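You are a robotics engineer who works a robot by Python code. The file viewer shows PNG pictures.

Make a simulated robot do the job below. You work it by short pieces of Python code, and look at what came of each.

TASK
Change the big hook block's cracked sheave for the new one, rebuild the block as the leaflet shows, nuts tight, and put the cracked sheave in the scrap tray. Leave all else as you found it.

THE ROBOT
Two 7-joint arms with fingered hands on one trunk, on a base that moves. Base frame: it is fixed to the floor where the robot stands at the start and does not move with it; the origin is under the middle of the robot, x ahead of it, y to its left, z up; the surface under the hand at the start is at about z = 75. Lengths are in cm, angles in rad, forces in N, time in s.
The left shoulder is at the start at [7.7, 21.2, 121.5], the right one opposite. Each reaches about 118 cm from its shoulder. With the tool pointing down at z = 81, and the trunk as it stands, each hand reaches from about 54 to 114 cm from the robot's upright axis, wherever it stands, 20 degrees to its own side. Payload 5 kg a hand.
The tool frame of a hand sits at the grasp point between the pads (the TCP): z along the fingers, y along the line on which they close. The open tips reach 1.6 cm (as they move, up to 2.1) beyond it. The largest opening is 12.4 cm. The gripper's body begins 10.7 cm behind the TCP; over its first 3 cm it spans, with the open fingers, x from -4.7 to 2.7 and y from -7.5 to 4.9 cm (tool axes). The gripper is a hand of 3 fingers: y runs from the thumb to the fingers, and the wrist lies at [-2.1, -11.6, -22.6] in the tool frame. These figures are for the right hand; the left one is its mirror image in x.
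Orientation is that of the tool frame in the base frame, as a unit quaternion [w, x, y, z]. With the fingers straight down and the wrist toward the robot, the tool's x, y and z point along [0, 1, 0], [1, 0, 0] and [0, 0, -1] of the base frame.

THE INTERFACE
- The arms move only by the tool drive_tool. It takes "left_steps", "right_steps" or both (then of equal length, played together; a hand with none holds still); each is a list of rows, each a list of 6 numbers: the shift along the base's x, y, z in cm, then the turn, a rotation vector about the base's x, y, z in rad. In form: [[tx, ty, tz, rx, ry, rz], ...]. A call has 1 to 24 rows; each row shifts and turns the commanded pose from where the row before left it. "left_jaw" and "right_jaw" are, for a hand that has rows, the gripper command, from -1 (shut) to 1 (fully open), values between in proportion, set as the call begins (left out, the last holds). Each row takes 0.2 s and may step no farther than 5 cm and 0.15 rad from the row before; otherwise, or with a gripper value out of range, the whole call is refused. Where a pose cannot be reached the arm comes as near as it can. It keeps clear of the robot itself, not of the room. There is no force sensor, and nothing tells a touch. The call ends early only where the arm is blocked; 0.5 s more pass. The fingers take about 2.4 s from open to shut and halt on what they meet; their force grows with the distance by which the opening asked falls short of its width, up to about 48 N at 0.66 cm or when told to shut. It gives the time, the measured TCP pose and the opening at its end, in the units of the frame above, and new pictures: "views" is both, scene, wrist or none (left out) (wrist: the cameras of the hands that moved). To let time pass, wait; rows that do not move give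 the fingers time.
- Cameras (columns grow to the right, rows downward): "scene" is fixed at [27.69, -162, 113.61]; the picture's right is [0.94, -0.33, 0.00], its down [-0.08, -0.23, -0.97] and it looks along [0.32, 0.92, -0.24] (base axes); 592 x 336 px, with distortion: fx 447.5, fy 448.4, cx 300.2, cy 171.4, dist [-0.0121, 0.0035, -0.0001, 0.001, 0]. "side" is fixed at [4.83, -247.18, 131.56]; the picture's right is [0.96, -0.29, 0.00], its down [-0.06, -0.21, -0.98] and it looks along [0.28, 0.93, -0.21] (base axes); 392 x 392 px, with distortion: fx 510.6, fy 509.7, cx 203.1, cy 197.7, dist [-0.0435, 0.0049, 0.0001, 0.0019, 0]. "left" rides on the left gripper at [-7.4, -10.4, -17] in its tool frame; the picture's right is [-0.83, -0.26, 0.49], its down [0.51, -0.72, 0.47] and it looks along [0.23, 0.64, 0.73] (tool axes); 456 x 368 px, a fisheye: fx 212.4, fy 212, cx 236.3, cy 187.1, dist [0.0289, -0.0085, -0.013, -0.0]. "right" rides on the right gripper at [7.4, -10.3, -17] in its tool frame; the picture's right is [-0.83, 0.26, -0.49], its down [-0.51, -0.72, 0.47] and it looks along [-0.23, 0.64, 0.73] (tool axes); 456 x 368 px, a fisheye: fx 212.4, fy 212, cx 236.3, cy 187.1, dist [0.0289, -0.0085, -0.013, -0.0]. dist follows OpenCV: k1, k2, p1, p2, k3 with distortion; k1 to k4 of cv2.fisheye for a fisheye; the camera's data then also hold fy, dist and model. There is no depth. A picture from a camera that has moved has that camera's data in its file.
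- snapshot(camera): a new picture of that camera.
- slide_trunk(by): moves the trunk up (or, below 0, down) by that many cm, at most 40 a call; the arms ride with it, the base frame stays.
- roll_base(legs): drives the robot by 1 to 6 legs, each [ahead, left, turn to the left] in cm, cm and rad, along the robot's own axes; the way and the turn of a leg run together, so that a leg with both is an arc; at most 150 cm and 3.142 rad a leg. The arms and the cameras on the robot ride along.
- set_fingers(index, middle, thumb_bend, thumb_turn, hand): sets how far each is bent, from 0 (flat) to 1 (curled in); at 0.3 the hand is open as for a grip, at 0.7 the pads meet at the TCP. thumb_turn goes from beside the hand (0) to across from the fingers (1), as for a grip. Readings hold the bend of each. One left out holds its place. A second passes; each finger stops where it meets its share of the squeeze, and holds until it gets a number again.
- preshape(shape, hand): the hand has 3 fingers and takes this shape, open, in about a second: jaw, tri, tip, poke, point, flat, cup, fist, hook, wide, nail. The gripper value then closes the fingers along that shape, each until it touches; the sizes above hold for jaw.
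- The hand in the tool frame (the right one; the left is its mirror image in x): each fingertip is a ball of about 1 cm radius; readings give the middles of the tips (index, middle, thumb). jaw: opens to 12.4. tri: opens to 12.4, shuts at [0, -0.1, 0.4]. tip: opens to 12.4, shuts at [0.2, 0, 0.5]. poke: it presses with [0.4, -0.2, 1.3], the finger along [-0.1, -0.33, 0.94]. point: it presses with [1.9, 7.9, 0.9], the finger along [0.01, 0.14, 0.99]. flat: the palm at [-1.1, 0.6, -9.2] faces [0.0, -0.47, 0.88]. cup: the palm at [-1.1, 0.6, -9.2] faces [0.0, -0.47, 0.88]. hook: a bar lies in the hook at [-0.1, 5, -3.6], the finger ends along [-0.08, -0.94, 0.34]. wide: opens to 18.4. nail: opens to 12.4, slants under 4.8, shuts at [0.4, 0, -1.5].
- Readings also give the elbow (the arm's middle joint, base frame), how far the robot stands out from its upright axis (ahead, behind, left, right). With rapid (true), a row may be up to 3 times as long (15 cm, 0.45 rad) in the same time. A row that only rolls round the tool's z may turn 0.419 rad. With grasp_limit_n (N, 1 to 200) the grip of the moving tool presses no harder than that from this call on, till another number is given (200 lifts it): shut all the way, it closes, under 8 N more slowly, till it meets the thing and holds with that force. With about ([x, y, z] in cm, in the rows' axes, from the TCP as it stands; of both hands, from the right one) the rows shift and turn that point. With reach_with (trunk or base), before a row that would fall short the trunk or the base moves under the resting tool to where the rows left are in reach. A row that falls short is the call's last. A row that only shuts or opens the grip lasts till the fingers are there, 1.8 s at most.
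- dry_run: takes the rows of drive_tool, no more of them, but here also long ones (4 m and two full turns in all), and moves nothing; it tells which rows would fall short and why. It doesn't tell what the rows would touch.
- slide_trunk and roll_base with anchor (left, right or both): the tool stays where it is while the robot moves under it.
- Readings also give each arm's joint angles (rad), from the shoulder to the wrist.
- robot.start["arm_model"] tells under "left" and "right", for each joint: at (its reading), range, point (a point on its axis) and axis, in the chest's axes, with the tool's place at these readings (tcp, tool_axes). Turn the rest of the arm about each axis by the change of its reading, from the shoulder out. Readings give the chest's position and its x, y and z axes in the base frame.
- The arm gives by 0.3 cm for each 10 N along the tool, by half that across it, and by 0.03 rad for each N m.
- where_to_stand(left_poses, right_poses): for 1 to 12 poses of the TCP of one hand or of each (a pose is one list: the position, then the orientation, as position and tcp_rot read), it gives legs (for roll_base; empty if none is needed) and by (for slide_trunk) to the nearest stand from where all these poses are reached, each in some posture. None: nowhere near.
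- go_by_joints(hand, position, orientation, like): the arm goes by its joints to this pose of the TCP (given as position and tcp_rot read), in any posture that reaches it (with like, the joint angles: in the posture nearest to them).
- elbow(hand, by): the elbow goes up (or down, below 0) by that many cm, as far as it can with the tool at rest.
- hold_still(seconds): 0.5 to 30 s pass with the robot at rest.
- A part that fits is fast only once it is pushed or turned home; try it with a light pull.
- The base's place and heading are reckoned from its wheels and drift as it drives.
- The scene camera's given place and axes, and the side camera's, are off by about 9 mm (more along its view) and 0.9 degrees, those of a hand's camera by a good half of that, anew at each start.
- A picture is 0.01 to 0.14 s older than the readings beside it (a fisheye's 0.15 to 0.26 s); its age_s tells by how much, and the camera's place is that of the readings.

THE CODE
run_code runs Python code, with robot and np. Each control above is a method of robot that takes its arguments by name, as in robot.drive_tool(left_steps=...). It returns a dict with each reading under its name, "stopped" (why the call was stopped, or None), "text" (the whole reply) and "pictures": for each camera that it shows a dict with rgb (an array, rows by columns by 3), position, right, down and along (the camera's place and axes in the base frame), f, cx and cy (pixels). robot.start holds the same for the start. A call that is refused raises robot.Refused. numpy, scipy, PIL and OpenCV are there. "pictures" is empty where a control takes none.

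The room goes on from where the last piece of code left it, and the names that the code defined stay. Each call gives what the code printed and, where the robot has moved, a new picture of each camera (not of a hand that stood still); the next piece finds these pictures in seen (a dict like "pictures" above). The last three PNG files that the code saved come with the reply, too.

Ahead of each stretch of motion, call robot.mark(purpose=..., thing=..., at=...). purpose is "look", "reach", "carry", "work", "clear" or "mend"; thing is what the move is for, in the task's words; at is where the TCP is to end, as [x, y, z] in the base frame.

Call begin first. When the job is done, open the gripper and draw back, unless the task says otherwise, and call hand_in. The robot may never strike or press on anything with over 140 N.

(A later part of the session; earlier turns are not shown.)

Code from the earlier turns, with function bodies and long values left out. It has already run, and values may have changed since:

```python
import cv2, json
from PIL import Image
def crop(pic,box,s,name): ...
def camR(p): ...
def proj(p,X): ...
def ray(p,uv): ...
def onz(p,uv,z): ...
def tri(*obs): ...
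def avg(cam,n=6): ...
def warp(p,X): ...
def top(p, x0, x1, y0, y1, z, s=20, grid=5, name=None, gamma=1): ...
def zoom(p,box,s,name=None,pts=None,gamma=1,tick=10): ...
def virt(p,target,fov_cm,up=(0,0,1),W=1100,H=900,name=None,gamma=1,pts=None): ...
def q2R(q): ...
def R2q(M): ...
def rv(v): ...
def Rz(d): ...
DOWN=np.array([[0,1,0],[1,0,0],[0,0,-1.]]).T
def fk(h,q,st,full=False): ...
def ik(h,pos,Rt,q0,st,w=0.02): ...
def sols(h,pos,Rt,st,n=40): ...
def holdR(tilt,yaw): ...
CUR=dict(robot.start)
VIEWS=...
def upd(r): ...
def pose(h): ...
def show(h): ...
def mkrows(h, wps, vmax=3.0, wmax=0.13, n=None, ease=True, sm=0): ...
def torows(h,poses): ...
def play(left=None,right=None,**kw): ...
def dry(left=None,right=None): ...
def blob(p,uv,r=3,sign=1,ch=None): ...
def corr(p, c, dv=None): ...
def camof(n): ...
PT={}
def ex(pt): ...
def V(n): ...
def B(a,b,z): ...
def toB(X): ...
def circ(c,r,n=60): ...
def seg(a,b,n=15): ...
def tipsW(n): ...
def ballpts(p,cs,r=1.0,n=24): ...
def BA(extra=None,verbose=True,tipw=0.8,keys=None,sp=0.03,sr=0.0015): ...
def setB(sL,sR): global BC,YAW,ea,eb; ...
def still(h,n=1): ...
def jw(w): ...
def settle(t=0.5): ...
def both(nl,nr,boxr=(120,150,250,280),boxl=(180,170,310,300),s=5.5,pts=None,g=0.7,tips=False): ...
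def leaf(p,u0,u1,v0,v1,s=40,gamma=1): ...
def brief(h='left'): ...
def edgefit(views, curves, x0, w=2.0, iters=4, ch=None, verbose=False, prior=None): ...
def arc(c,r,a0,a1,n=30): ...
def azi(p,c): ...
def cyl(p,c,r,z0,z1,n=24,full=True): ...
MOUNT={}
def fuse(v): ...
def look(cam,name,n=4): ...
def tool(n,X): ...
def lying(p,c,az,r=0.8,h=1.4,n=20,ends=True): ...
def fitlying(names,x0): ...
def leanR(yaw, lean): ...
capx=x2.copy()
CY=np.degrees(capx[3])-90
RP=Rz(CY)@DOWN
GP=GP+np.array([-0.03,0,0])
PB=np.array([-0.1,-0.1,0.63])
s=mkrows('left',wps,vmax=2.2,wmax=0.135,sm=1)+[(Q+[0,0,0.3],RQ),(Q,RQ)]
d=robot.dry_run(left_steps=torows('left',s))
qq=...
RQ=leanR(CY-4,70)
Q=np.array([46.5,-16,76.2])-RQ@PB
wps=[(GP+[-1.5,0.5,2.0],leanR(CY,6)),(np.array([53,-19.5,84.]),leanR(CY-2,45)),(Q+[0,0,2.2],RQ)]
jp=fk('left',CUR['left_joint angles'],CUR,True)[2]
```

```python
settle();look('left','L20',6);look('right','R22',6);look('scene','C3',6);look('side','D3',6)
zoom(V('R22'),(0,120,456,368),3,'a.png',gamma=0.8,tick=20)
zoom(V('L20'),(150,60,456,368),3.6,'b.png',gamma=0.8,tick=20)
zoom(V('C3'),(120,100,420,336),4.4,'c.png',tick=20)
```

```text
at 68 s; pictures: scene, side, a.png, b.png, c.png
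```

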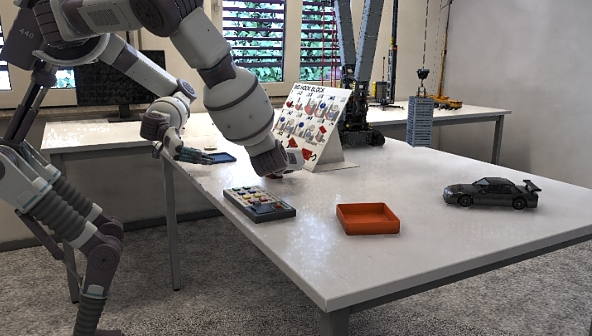

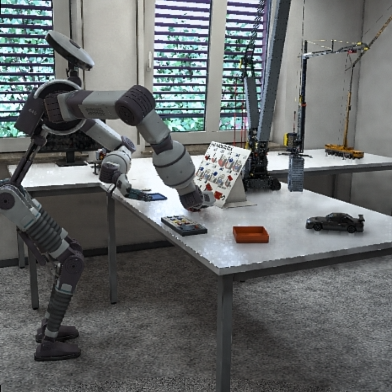

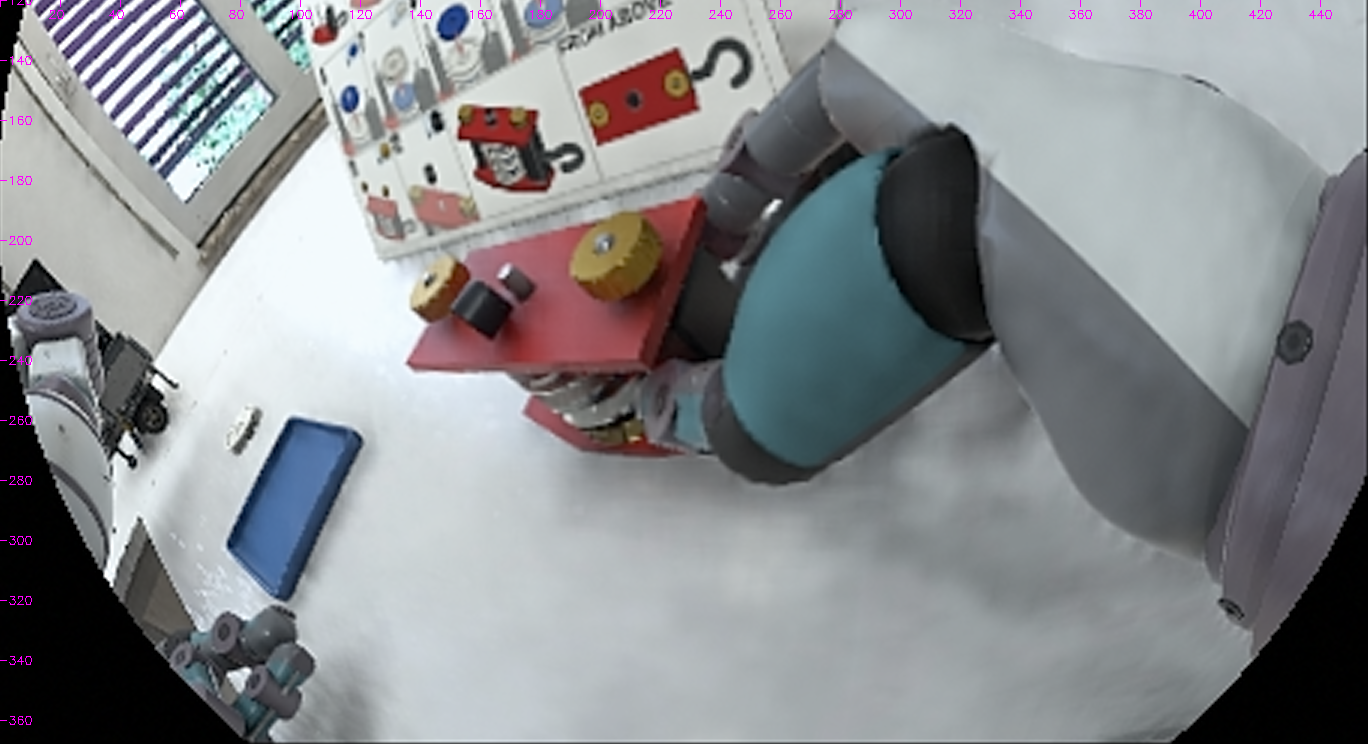

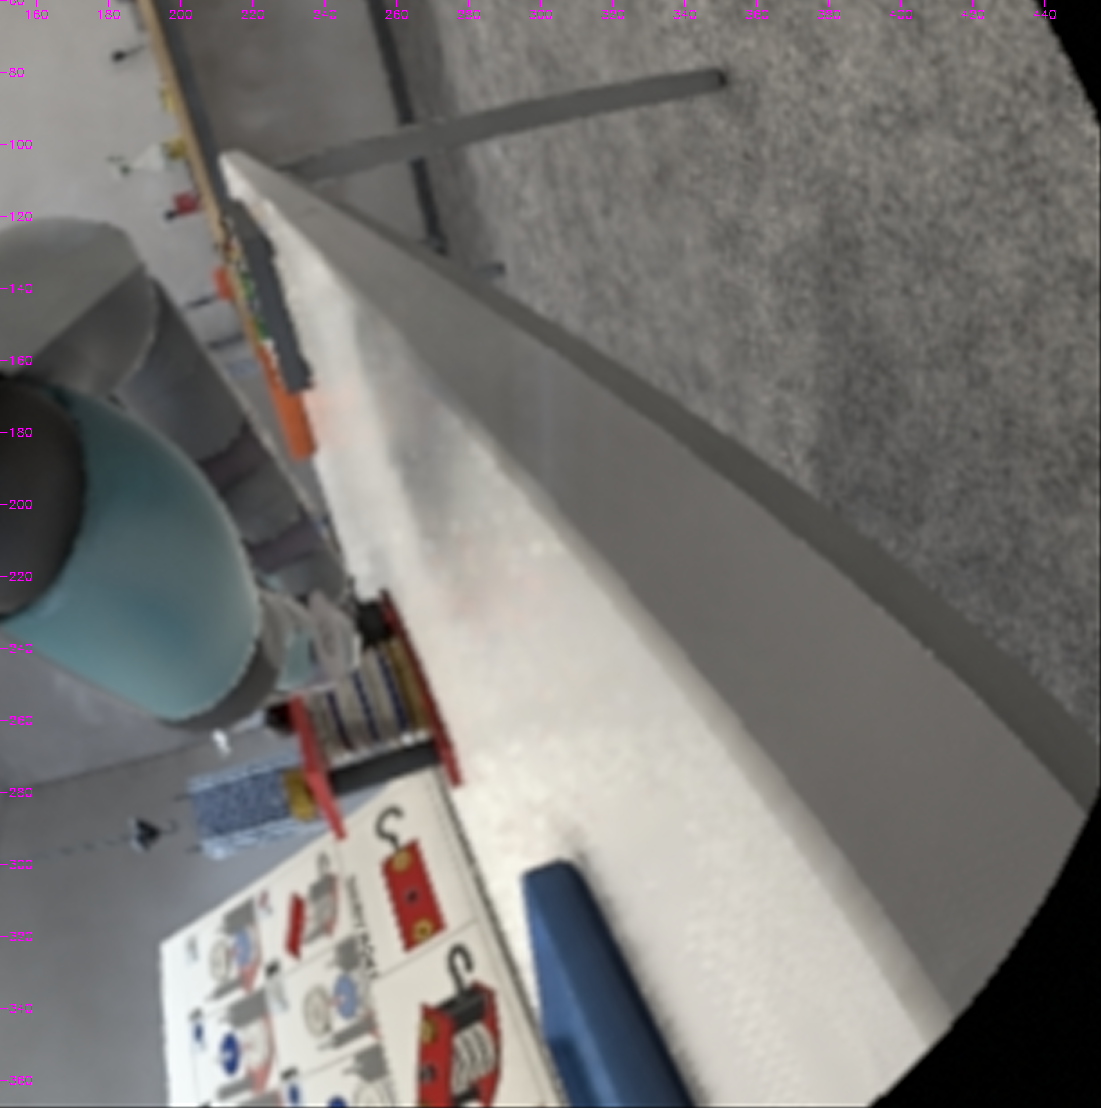

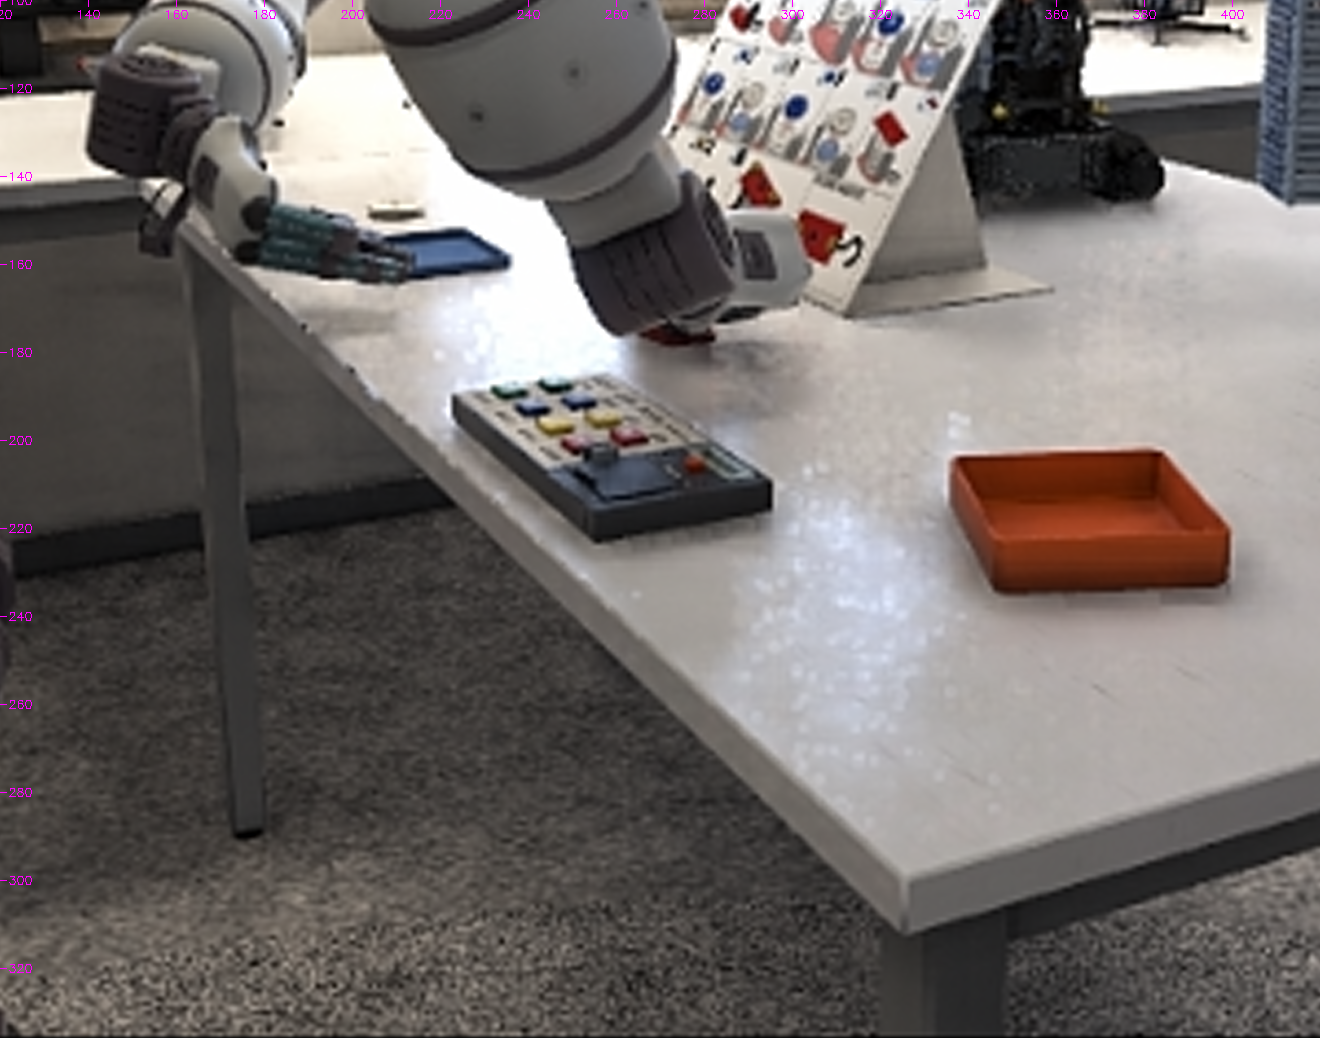

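```python
l=V('L20');r=V('R22')
x4=edgefit([r],lambda x,p:lying(p,np.r_[x[:2],82.63],x[2]),[62.1,-25.6,capx[3]],verbose=True);print(x4.round(2),np.degrees(x4[2]))
AX=np.array([64.01,-25.66,0])
d=AX-l['position'];d[2]=0;d/=np.linalg.norm(d);uu_=np.cross(d,[0,0,1.])
s_=60;us,zs=np.meshgrid(np.arange(-9,9,1/s_),np.arange(86,73,-1/s_))
im=warp(l,AX+us[...,None]*uu_+zs[...,None]*np.array([0,0,1.]));im=np.ascontiguousarray((255*(im/255.)**0.7).astype(np.uint8))
for z in range(74,86): cv2.putText(im,'-%d'%z,(0,int((86-z)*s_)+4),0,0.5,(255,0,255),1);cv2.line(im,(200,int((86-z)*s_)),(215,int((86-z)*s_)),(0,255,0),1)
for u in range(-8,9): cv2.putText(im,'|%d'%u,(int((u+9)*s_)-2,12),0,0.45,(255,0,255),1)
Image.fromarray(im).save('a.png');print(l['position'])
zoom(r,(140,200,185,245),16,'b.png',gamma=0.45,pts=np.vstack(lying(r,np.r_[x4[:2],82.63],x4[2])))
```

```text
med res 0.21 n 36
[ 6.188e+01 -2.586e+01 -6.000e-02] -3.3980910923801937
[30.81375395 -1.44594496 77.82846438]
at 68 s; pictures: a.png, b.png
```

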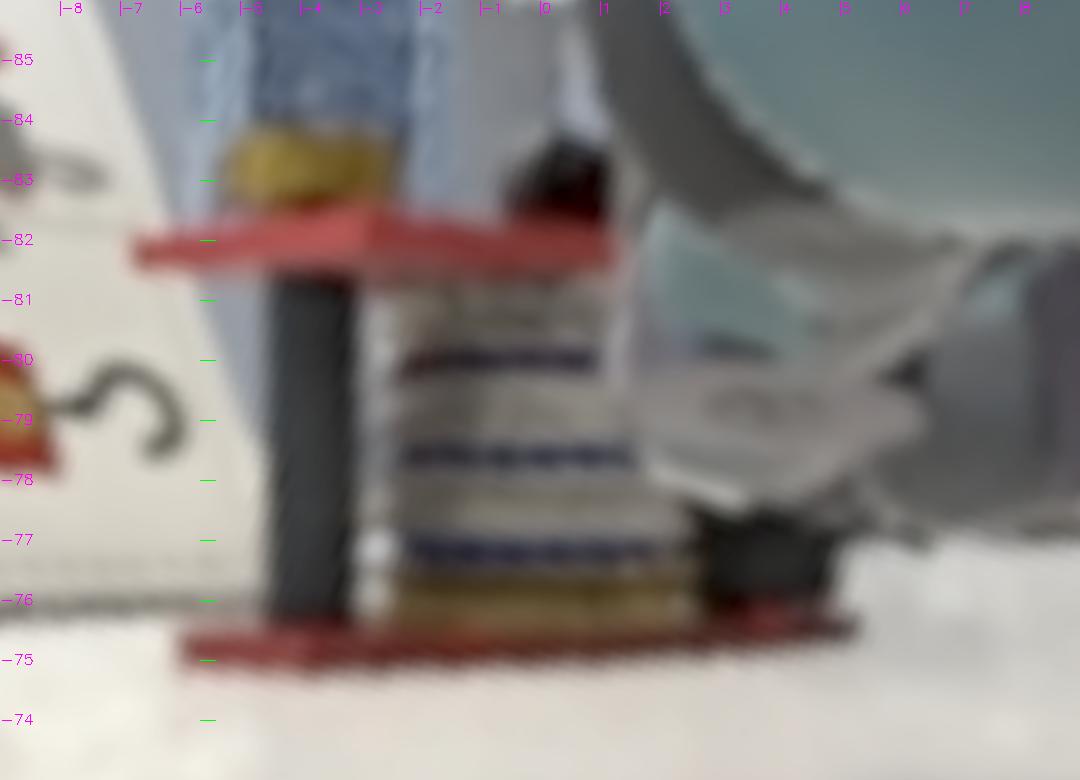

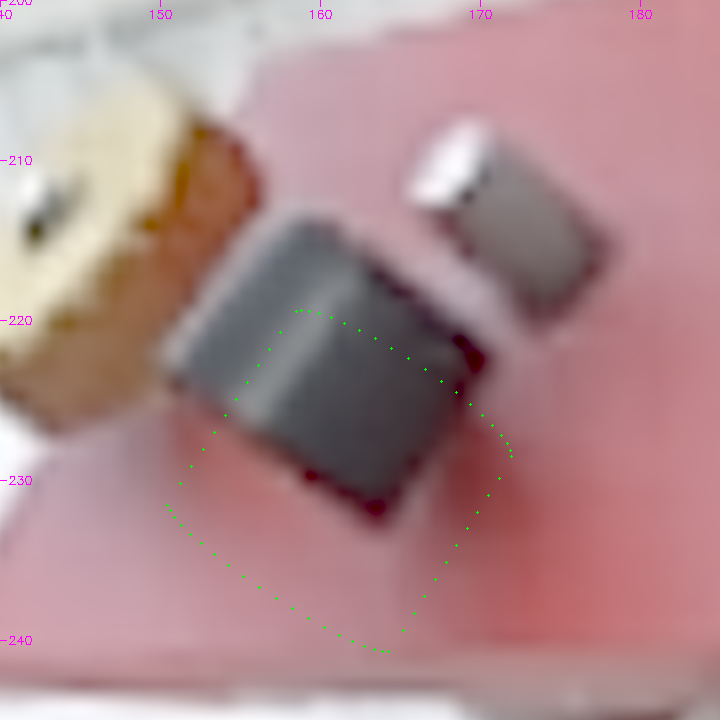

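```python
X=onz(r,(160.3,223),82.63);x4=edgefit([r],lambda x,p:lying(p,np.r_[x[:2],82.63],x[2]),[X[0],X[1],capx[3]],verbose=True);print(x4.round(2),np.degrees(x4[2]),toB(np.r_[x4[:2],82.6]))
capx=np.r_[x4[:2],82.63,x4[2]];T=np.array([np.cos(capx[3]),np.sin(capx[3]),0]);CY=np.degrees(capx[3])-90;RP=Rz(CY)@DOWN
GP=np.r_[(capx[:3]+0.05*T)[:2],83.62]-RP@np.array([-0.14,0.0,0])
print('thumb to nut',np.linalg.norm((GP+RP@[0,-2.1,0])[:2]-PT['studL'][:2]),'index to stub',np.linalg.norm((GP+RP@[-0.25,1.6,0])[:2]-AX[:2]))
zoom(r,(140,200,185,245),16,'b.png',gamma=0.45,pts=np.vstack(lying(r,np.r_[x4[:2],82.63],x4[2])))
```

```text
med res 0.18 n 58
[ 62.64 -25.06  -0.23] -12.922024115938424 [-0.88 -1.35 82.6 ]
thumb to nut 2.049752291074202 index to stub 2.0184014321590973
at 68 s; pictures: b.png
```

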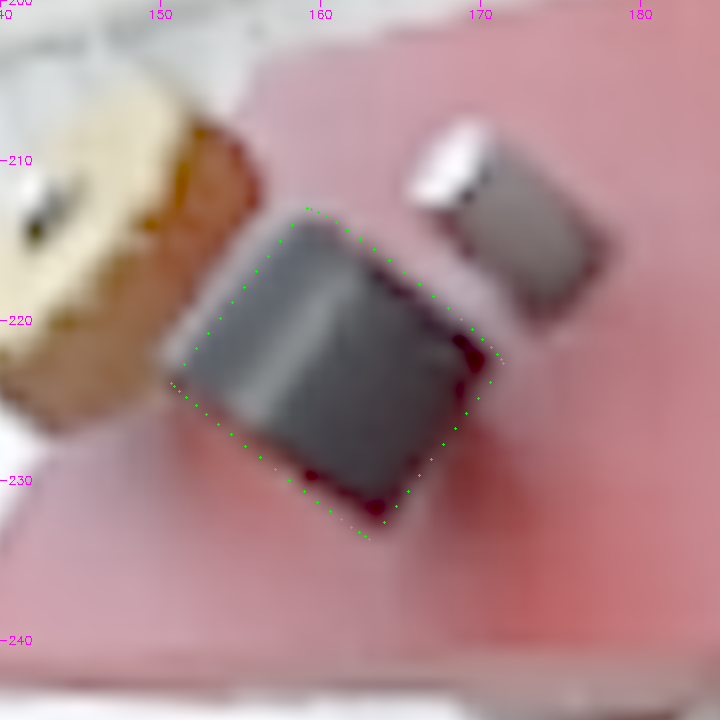

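```python
GP=np.r_[(capx[:3]+0.05*T)[:2],83.62]-RP@np.array([-0.14,-0.45,0])
robot.mark(purpose='mend',thing='axle cap (pick up from the plate)',at=GP.round(1).tolist())
wps=[(np.array([52,-19.5,85.]),leanR(CY,45)),(GP+[-1.5,0.5,3.6],leanR(CY,6)),(GP+[0,0,2.2],RP)]
play(left=mkrows('left',wps,vmax=2.6,wmax=0.14,sm=1),left_jaw=jw(1.95),grasp_limit_n=6);settle();show('left')
both('L21','R23',boxr=(110,170,210,260),boxl=(195,180,285,270),s=7.5,g=0.55,tips=True)
x3=fitlying(['L21','R23'],capx);print(x3.round(2),np.degrees(x3[3]),tool('L21',x3[:3]))
y=edgefit([V('L21')],lambda q,p:cyl(p,q,1.33,82.32,83.17),PT['studL'][:2],verbose=True);print(y,tool('L21',np.r_[y,83.17]))
```

```text
left t 70.8 pos [ 62.79 -25.51  85.77] err [ 0.06  0.03 -0.05] rot err [ 0.004 -0.    -0.001] w 1.92 tips [[-0.3, 1.79, 0.54], [1.13, -0.39, -5.63], [-0.05, -2.13, 0.27]] bend [0.64, 0.93, 0.63, 1.0] elbow [55.27, 27.11, 117.57] q [2.011, 0.19, -1.763, 1.545, 1.864, -0.801, -0.606]
med res 0.29 n 94
[ 62.64 -25.12  82.65  -0.27] -15.202943916578741 [-0.25 -0.32  3.14]
med res 0.28 n 70
[ 63.43267185 -20.96194895] [-0.42 -4.56  2.64]
at 71 s; pictures: scene, left, side, a.png
```

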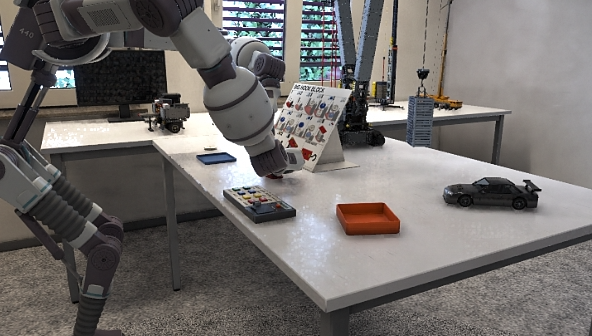

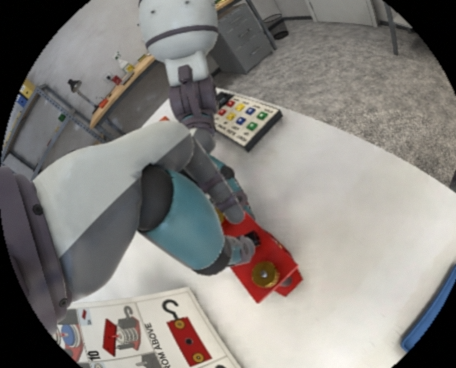

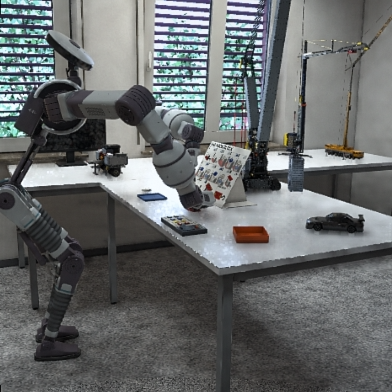

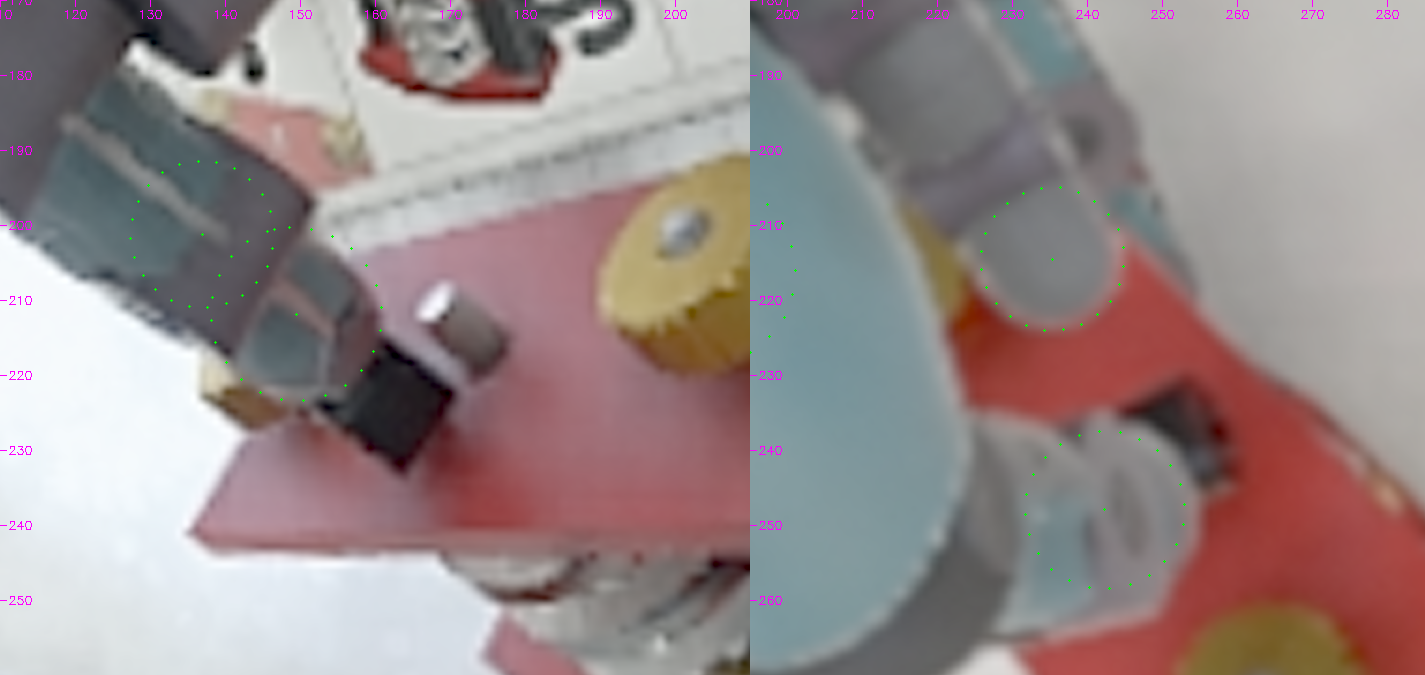

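```python
GP=GP+RP@np.array([0,0.08,0]);GP[2]=83.54
play(left=mkrows('left',[(GP,RP)],vmax=0.7));brief()
play(left=still('left'),left_jaw=jw(1.05),grasp_limit_n=6);settle();show('left')
both('L22','R24',boxr=(120,180,210,260),boxl=(205,195,275,265),s=9,g=0.5)
print(tipsW('L22').round(2))
```

```text
left t 72.0 cmd [ 62.71 -25.62  83.54] err [ 0.03 -0.    0.11] rot [ 0.006 -0.001 -0.001] w 2.03 tips [[-0.3, 1.79, 0.54], [1.13, -0.39, -5.63], [0.06, -2.23, 0.46]]
left t 73.8 pos [ 62.8  -25.62  83.62] err [ 0.09 -0.    0.08] rot err [ 0.004 -0.    -0.001] w 1.04 tips [[-0.23, 1.54, 0.6], [1.19, -0.36, -6.18], [-0.04, -1.73, 0.42]] bend [0.65, 0.96, 0.66, 1.0] elbow [55.22, 26.43, 116.4] q [1.979, 0.185, -1.768, 1.529, 1.841, -0.789, -0.616]
[[ 62.23 -27.06  83.04]
 [ 64.03 -25.56  89.83]
 [ 63.15 -23.91  83.23]]
at 74 s; pictures: scene, left, side, a.png
```

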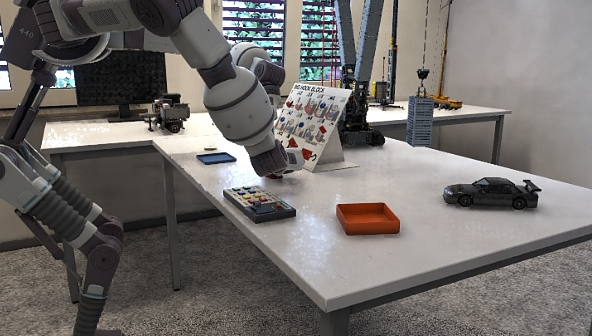

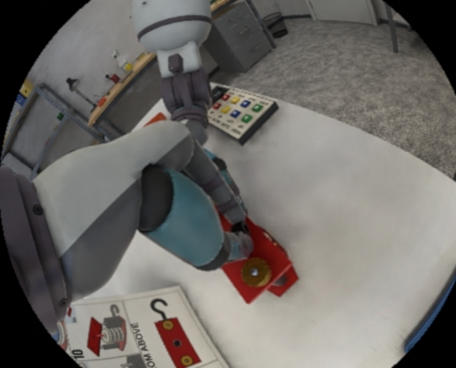

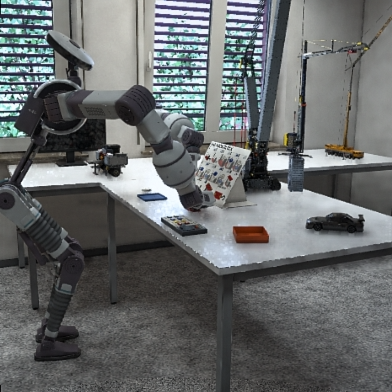

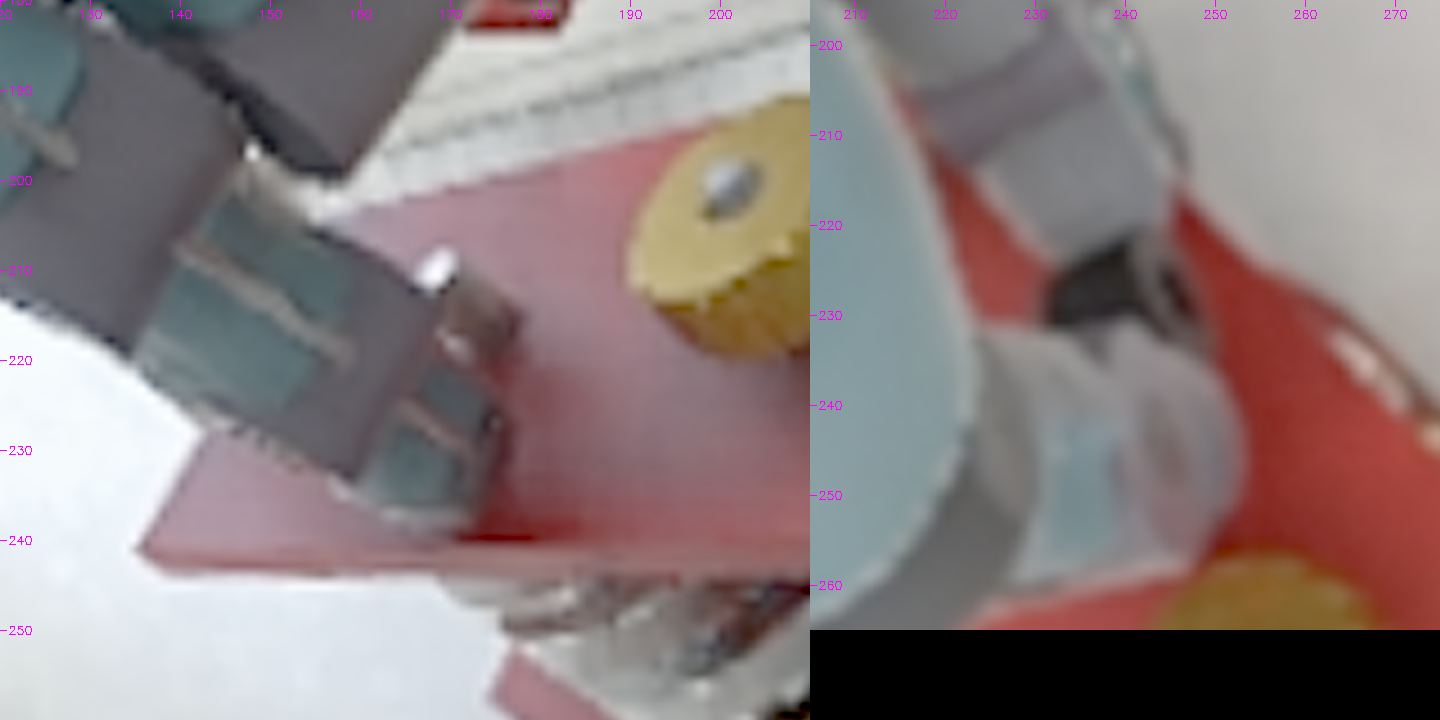

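```python
play(left=mkrows('left',[(GP+[0,0,1.1],RP)],n=2));brief()
look('left','L23');settle(1.0);brief();look('left','L24');look('right','R25')
Image.fromarray(np.hstack([zoom(V(n),(215,205,265,255),9.5,gamma=0.5) for n in('L22','L23','L24')])).save('a.png')
zoom(V('R25'),(130,190,200,255),10,'b.png',gamma=0.5)
```

```text
left t 74.7 cmd [ 62.71 -25.62  84.64] err [-0.1  -0.07  0.03] rot [ 0.004 -0.002 -0.001] w 1.14 tips [[-0.4, 1.38, 0.42], [1.18, -0.25, -6.19], [-0.04, -1.73, 0.42]]
left t 75.7 cmd [ 62.71 -25.62  84.64] err [-0.11 -0.07  0.02] rot [ 0.004 -0.    -0.001] w 1.04 tips [[-0.35, 1.4, 0.56], [1.21, -0.58, -6.11], [0.01, -1.68, 0.33]]
at 76 s; pictures: scene, left, side, a.png, b.png
```

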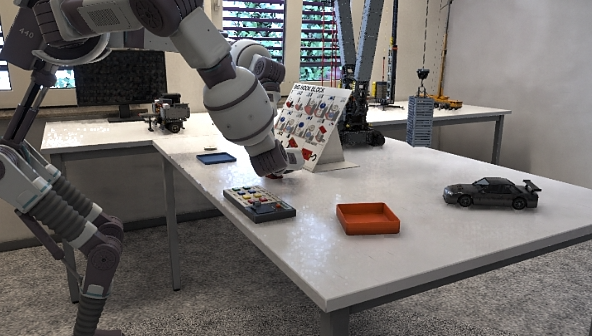

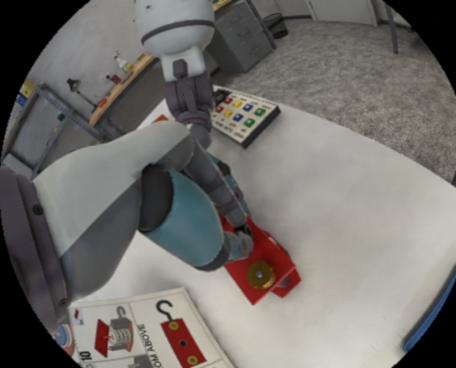

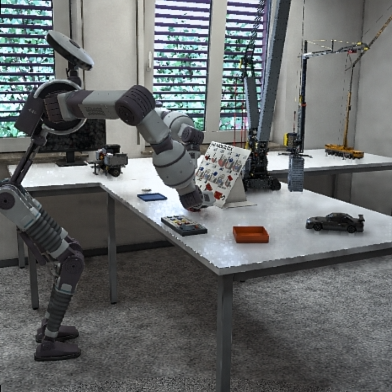

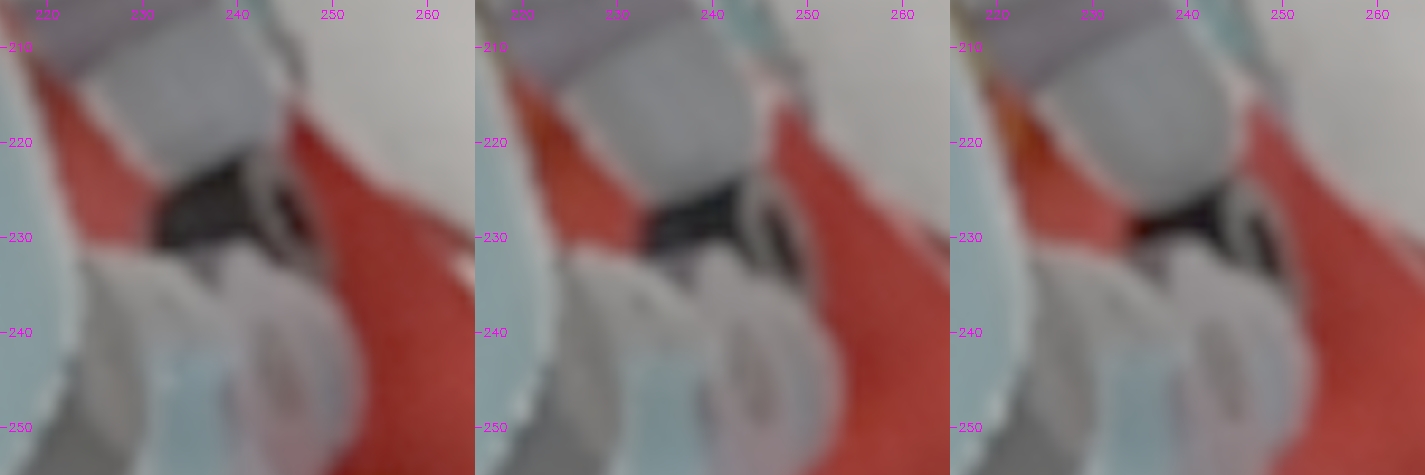

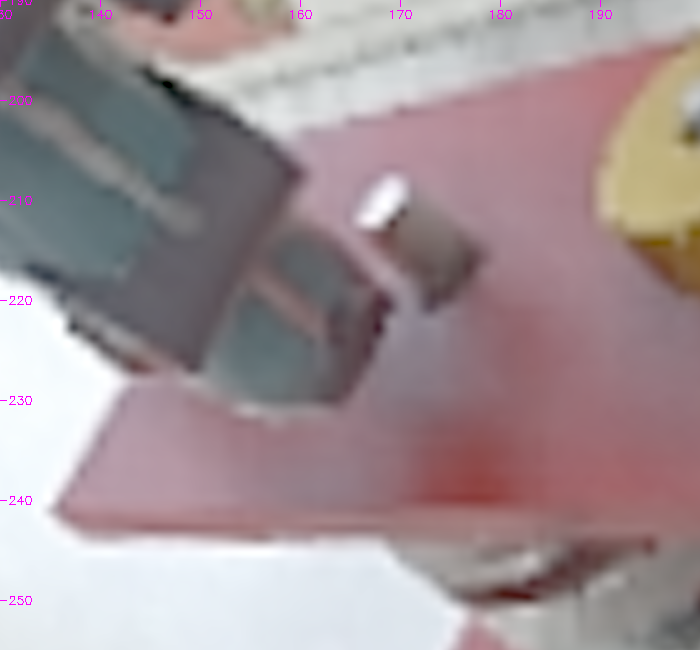

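```python
ims=[];imr=[]
for i in range(3):
    settle(0.7);brief();look('left','L25_%d'%i);look('right','R26_%d'%i)
    ims.append(zoom(V('L25_%d'%i),(215,205,265,255),9.5,gamma=0.5));imr.append(zoom(V('R26_%d'%i),(140,200,190,250),9.5,gamma=0.5))
Image.fromarray(np.vstack([np.hstack(ims),np.hstack(imr)])).save('a.png')
```

```text
left t 76.4 cmd [ 62.71 -25.62  84.64] err [-0.11 -0.07  0.02] rot [ 0.004 -0.    -0.001] w 1.04 tips [[-0.35, 1.4, 0.56], [1.21, -0.48, -6.0], [0.02, -1.53, 0.26]]
left t 77.1 cmd [ 62.71 -25.62  84.64] err [-0.11 -0.07  0.04] rot [ 0.004 -0.    -0.001] w 0.91 tips [[-0.32, 1.62, 0.59], [1.28, -0.53, -5.76], [0.09, -1.6, 0.39]]
left t 77.8 cmd [ 62.71 -25.62  84.64] err [-0.11 -0.07  0.02] rot [ 0.004 -0.    -0.001] w 0.99 tips [[-0.31, 1.62, 0.49], [1.18, -0.53, -5.7], [0.09, -1.6, 0.39]]
at 78 s; pictures: scene, side, a.png
```

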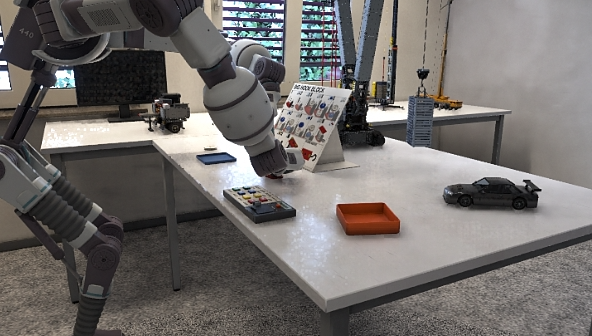

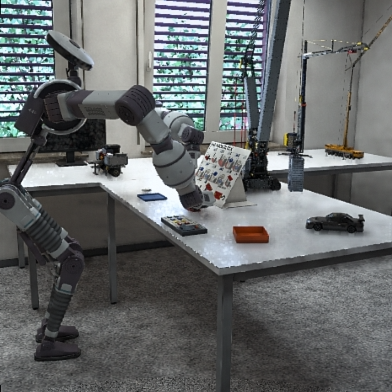

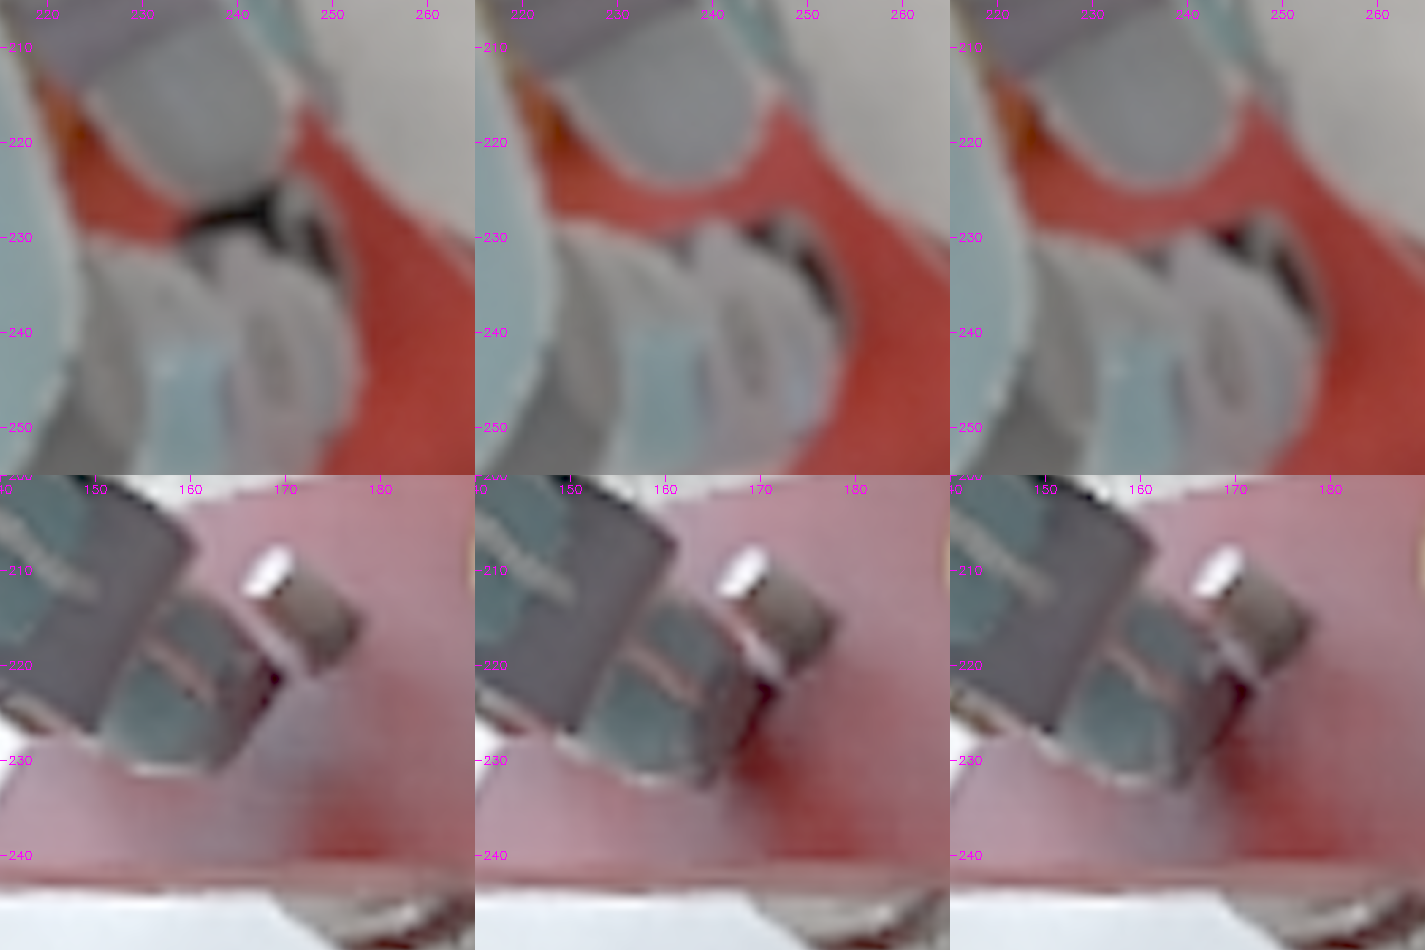

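```python
GP=GP+np.array([-0.08,-0.02,0]);GP[2]=83.5
play(left=still('left'),left_jaw=jw(1.9),grasp_limit_n=6)
play(left=mkrows('left',[(GP,RP)],n=2));brief()
play(left=still('left'),left_jaw=jw(1.1),grasp_limit_n=3);settle();brief()
look('left','L26');zoom(V('L26'),(205,195,275,265),9,'a.png',gamma=0.5)
H=np.array([49.5,-19,GP[2]-6.55])
hop=[(GP+[-0.4,0.1,0.9],RP),(GP+[-4.0,1.7,0.9],RP),(GP+[-7.8,3.7,-1.3],RP),(GP+[-11.2,5.5,-3.9],RP),(H+[-0.0,0,0.7],RP),(H,RP)]
print([round(float(np.linalg.norm(r_[:3])),1) for r_ in torows('left',hop)]);dry(left=hop)
```

```text
left t 79.5 cmd [ 62.63 -25.64  83.5 ] err [ 0.13 -0.2  -0.11] rot [ 0.006 -0.001 -0.001] w 1.8 tips [[-0.41, 1.77, 0.51], [1.23, -0.39, -5.6], [0.04, -2.06, 0.35]]
left t 81.1 cmd [ 62.63 -25.64  83.5 ] err [ 0.16 -0.2  -0.09] rot [ 0.004 -0.    -0.001] w 1.42 tips [[-0.25, 1.76, 0.54], [1.2, -0.32, -5.99], [-0.07, -1.71, 0.46]]
[1.0, 3.9, 4.8, 4.6, 3.0, 0.7]
every row is in reach
left fingertips at the last pose, as now bent (base frame): [[48.8, -20.6, 76.4], [50.7, -19.0, 82.9], [49.9, -17.4, 76.5]]
at 81 s; pictures: scene, left, side, a.png
```

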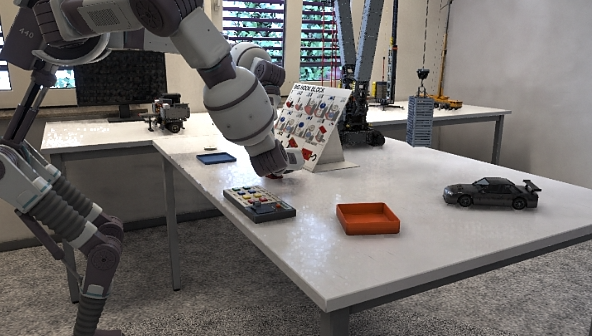

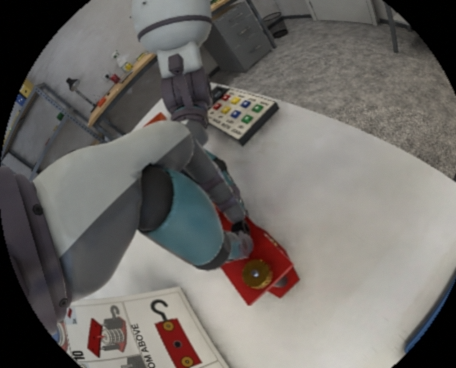

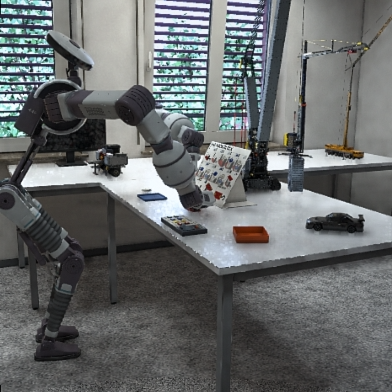

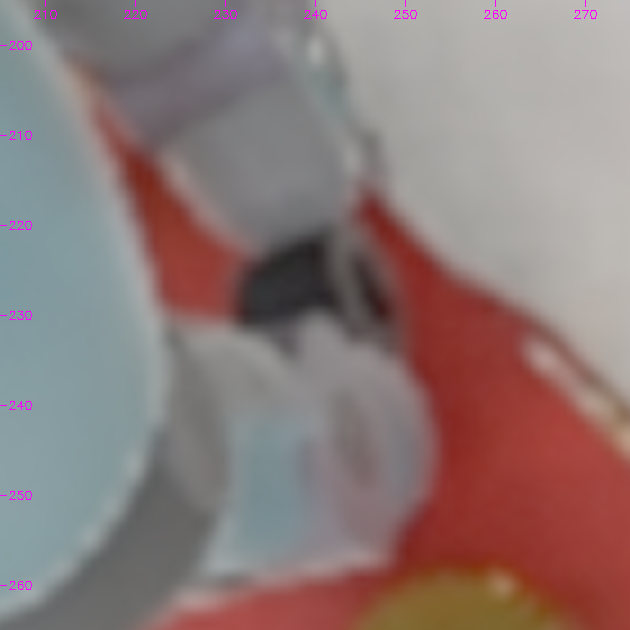

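```python
robot.mark(purpose='carry',thing='axle cap (to the table)',at=H.round(1).tolist())
play(left=hop);show('left')
both('L27','R27',boxr=(70,270,170,368),boxl=(205,195,275,265),s=7.5,g=0.55)
```

```text
left t 82.6 pos [ 49.62 -18.88  77.18] err [0.12 0.12 0.23] rot err [ 0.004 -0.002 -0.001] w 1.35 tips [[-0.36, 1.36, 0.41], [1.19, -0.38, -6.27], [0.0, -1.5, 0.34]] bend [0.67, 0.96, 0.67, 1.0] elbow [53.72, 32.82, 116.24] q [1.99, 0.318, -1.963, 1.906, 1.506, -0.574, -0.26]
at 83 s; pictures: scene, left, side, a.png
```

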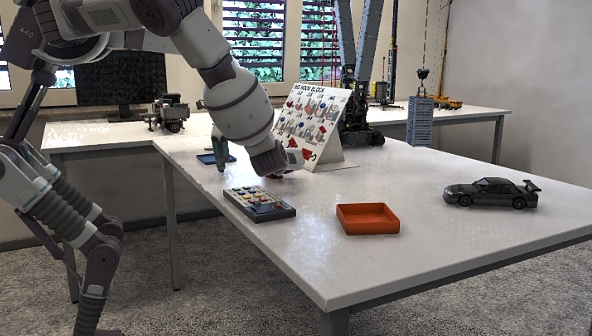

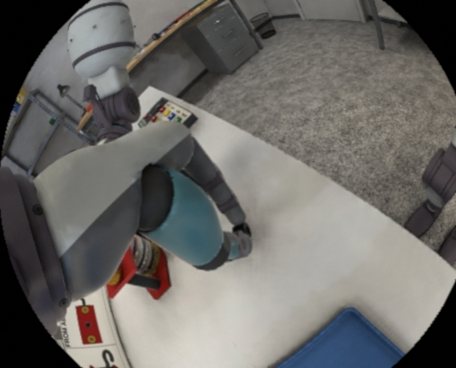

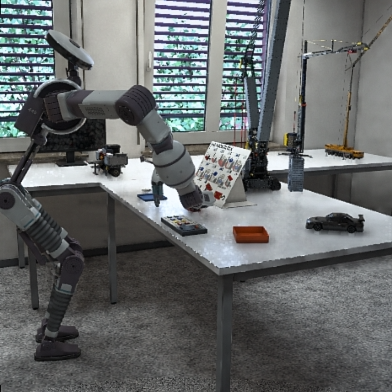

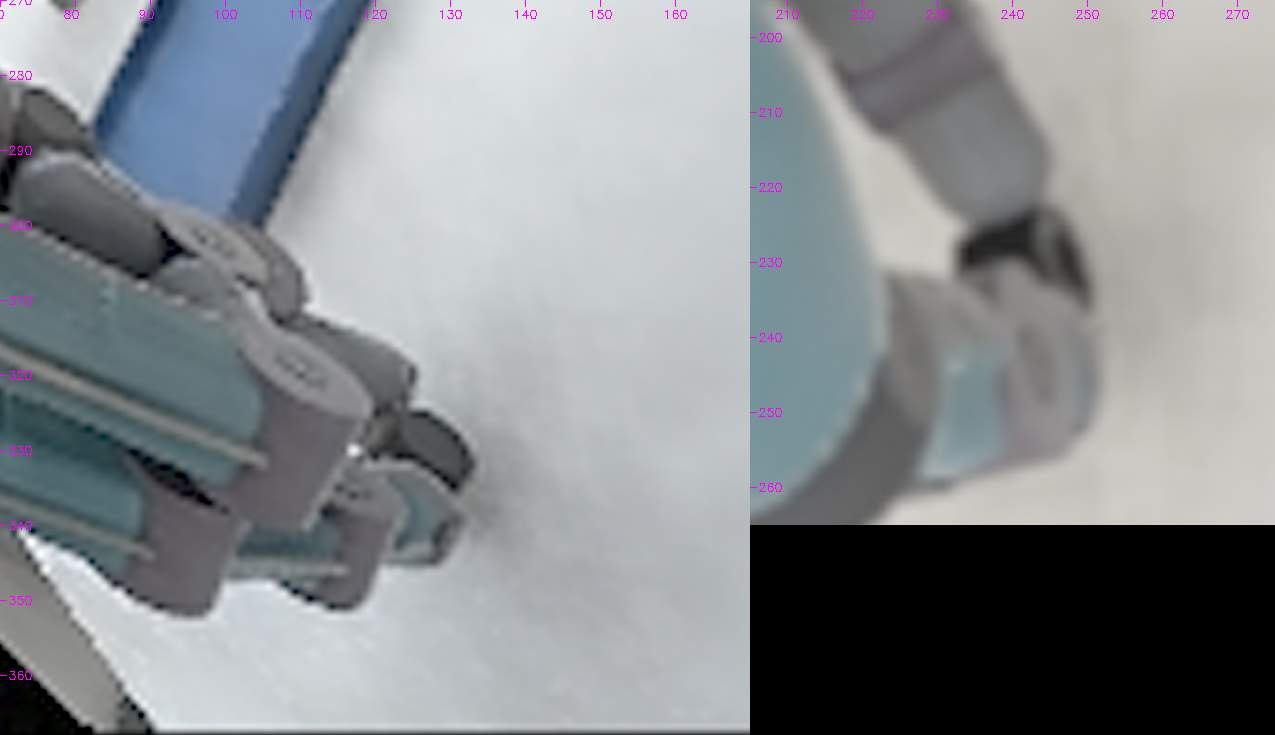

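```python
robot.mark(purpose='work',thing='axle cap (stand it upright)',at=[48.5,-18.8,76.7])
play(left=still('left'),left_jaw=jw(1.95),grasp_limit_n=6)
H2=H+np.array([0.1,0.1,0]);H2[2]=76.75
play(left=mkrows('left',[(H2,RP)],n=1));settle();brief()
both('L28','R28',boxr=(90,290,160,360),boxl=(205,195,275,265),s=10,g=0.55)
c0=VIEWS['L28']['tp']+VIEWS['L28']['tR']@np.array([-0.25,-0.05,0.85])
x5=fitlying(['L28','R28'],np.r_[c0,capx[3]]);print(x5.round(2),np.degrees(x5[3]),tool('L28',x5[:3]))
l=V('L28');r=V('R28')
Image.fromarray(np.hstack([zoom(r,(105,305,150,350),15,gamma=0.5,pts=np.vstack(lying(r,x5[:3],x5[3]))),zoom(l,(220,207,265,252),15,gamma=0.5,pts=np.vstack(lying(l,x5[:3],x5[3])))])).save('a.png')
```

```text
left t 84.4 cmd [ 49.6  -18.9   76.75] err [ 0.02  0.01 -0.01] rot [ 0.004 -0.    -0.001] w 1.83 tips [[-0.27, 2.07, 0.65], [1.2, -0.44, -5.71], [0.06, -2.01, 0.36]]
med res 0.38 n 84
[ 49.31 -19.03  75.93  -0.32] -18.271973480317243 [-0.31  0.25  0.85]
at 84 s; pictures: scene, left, side, a.png
```

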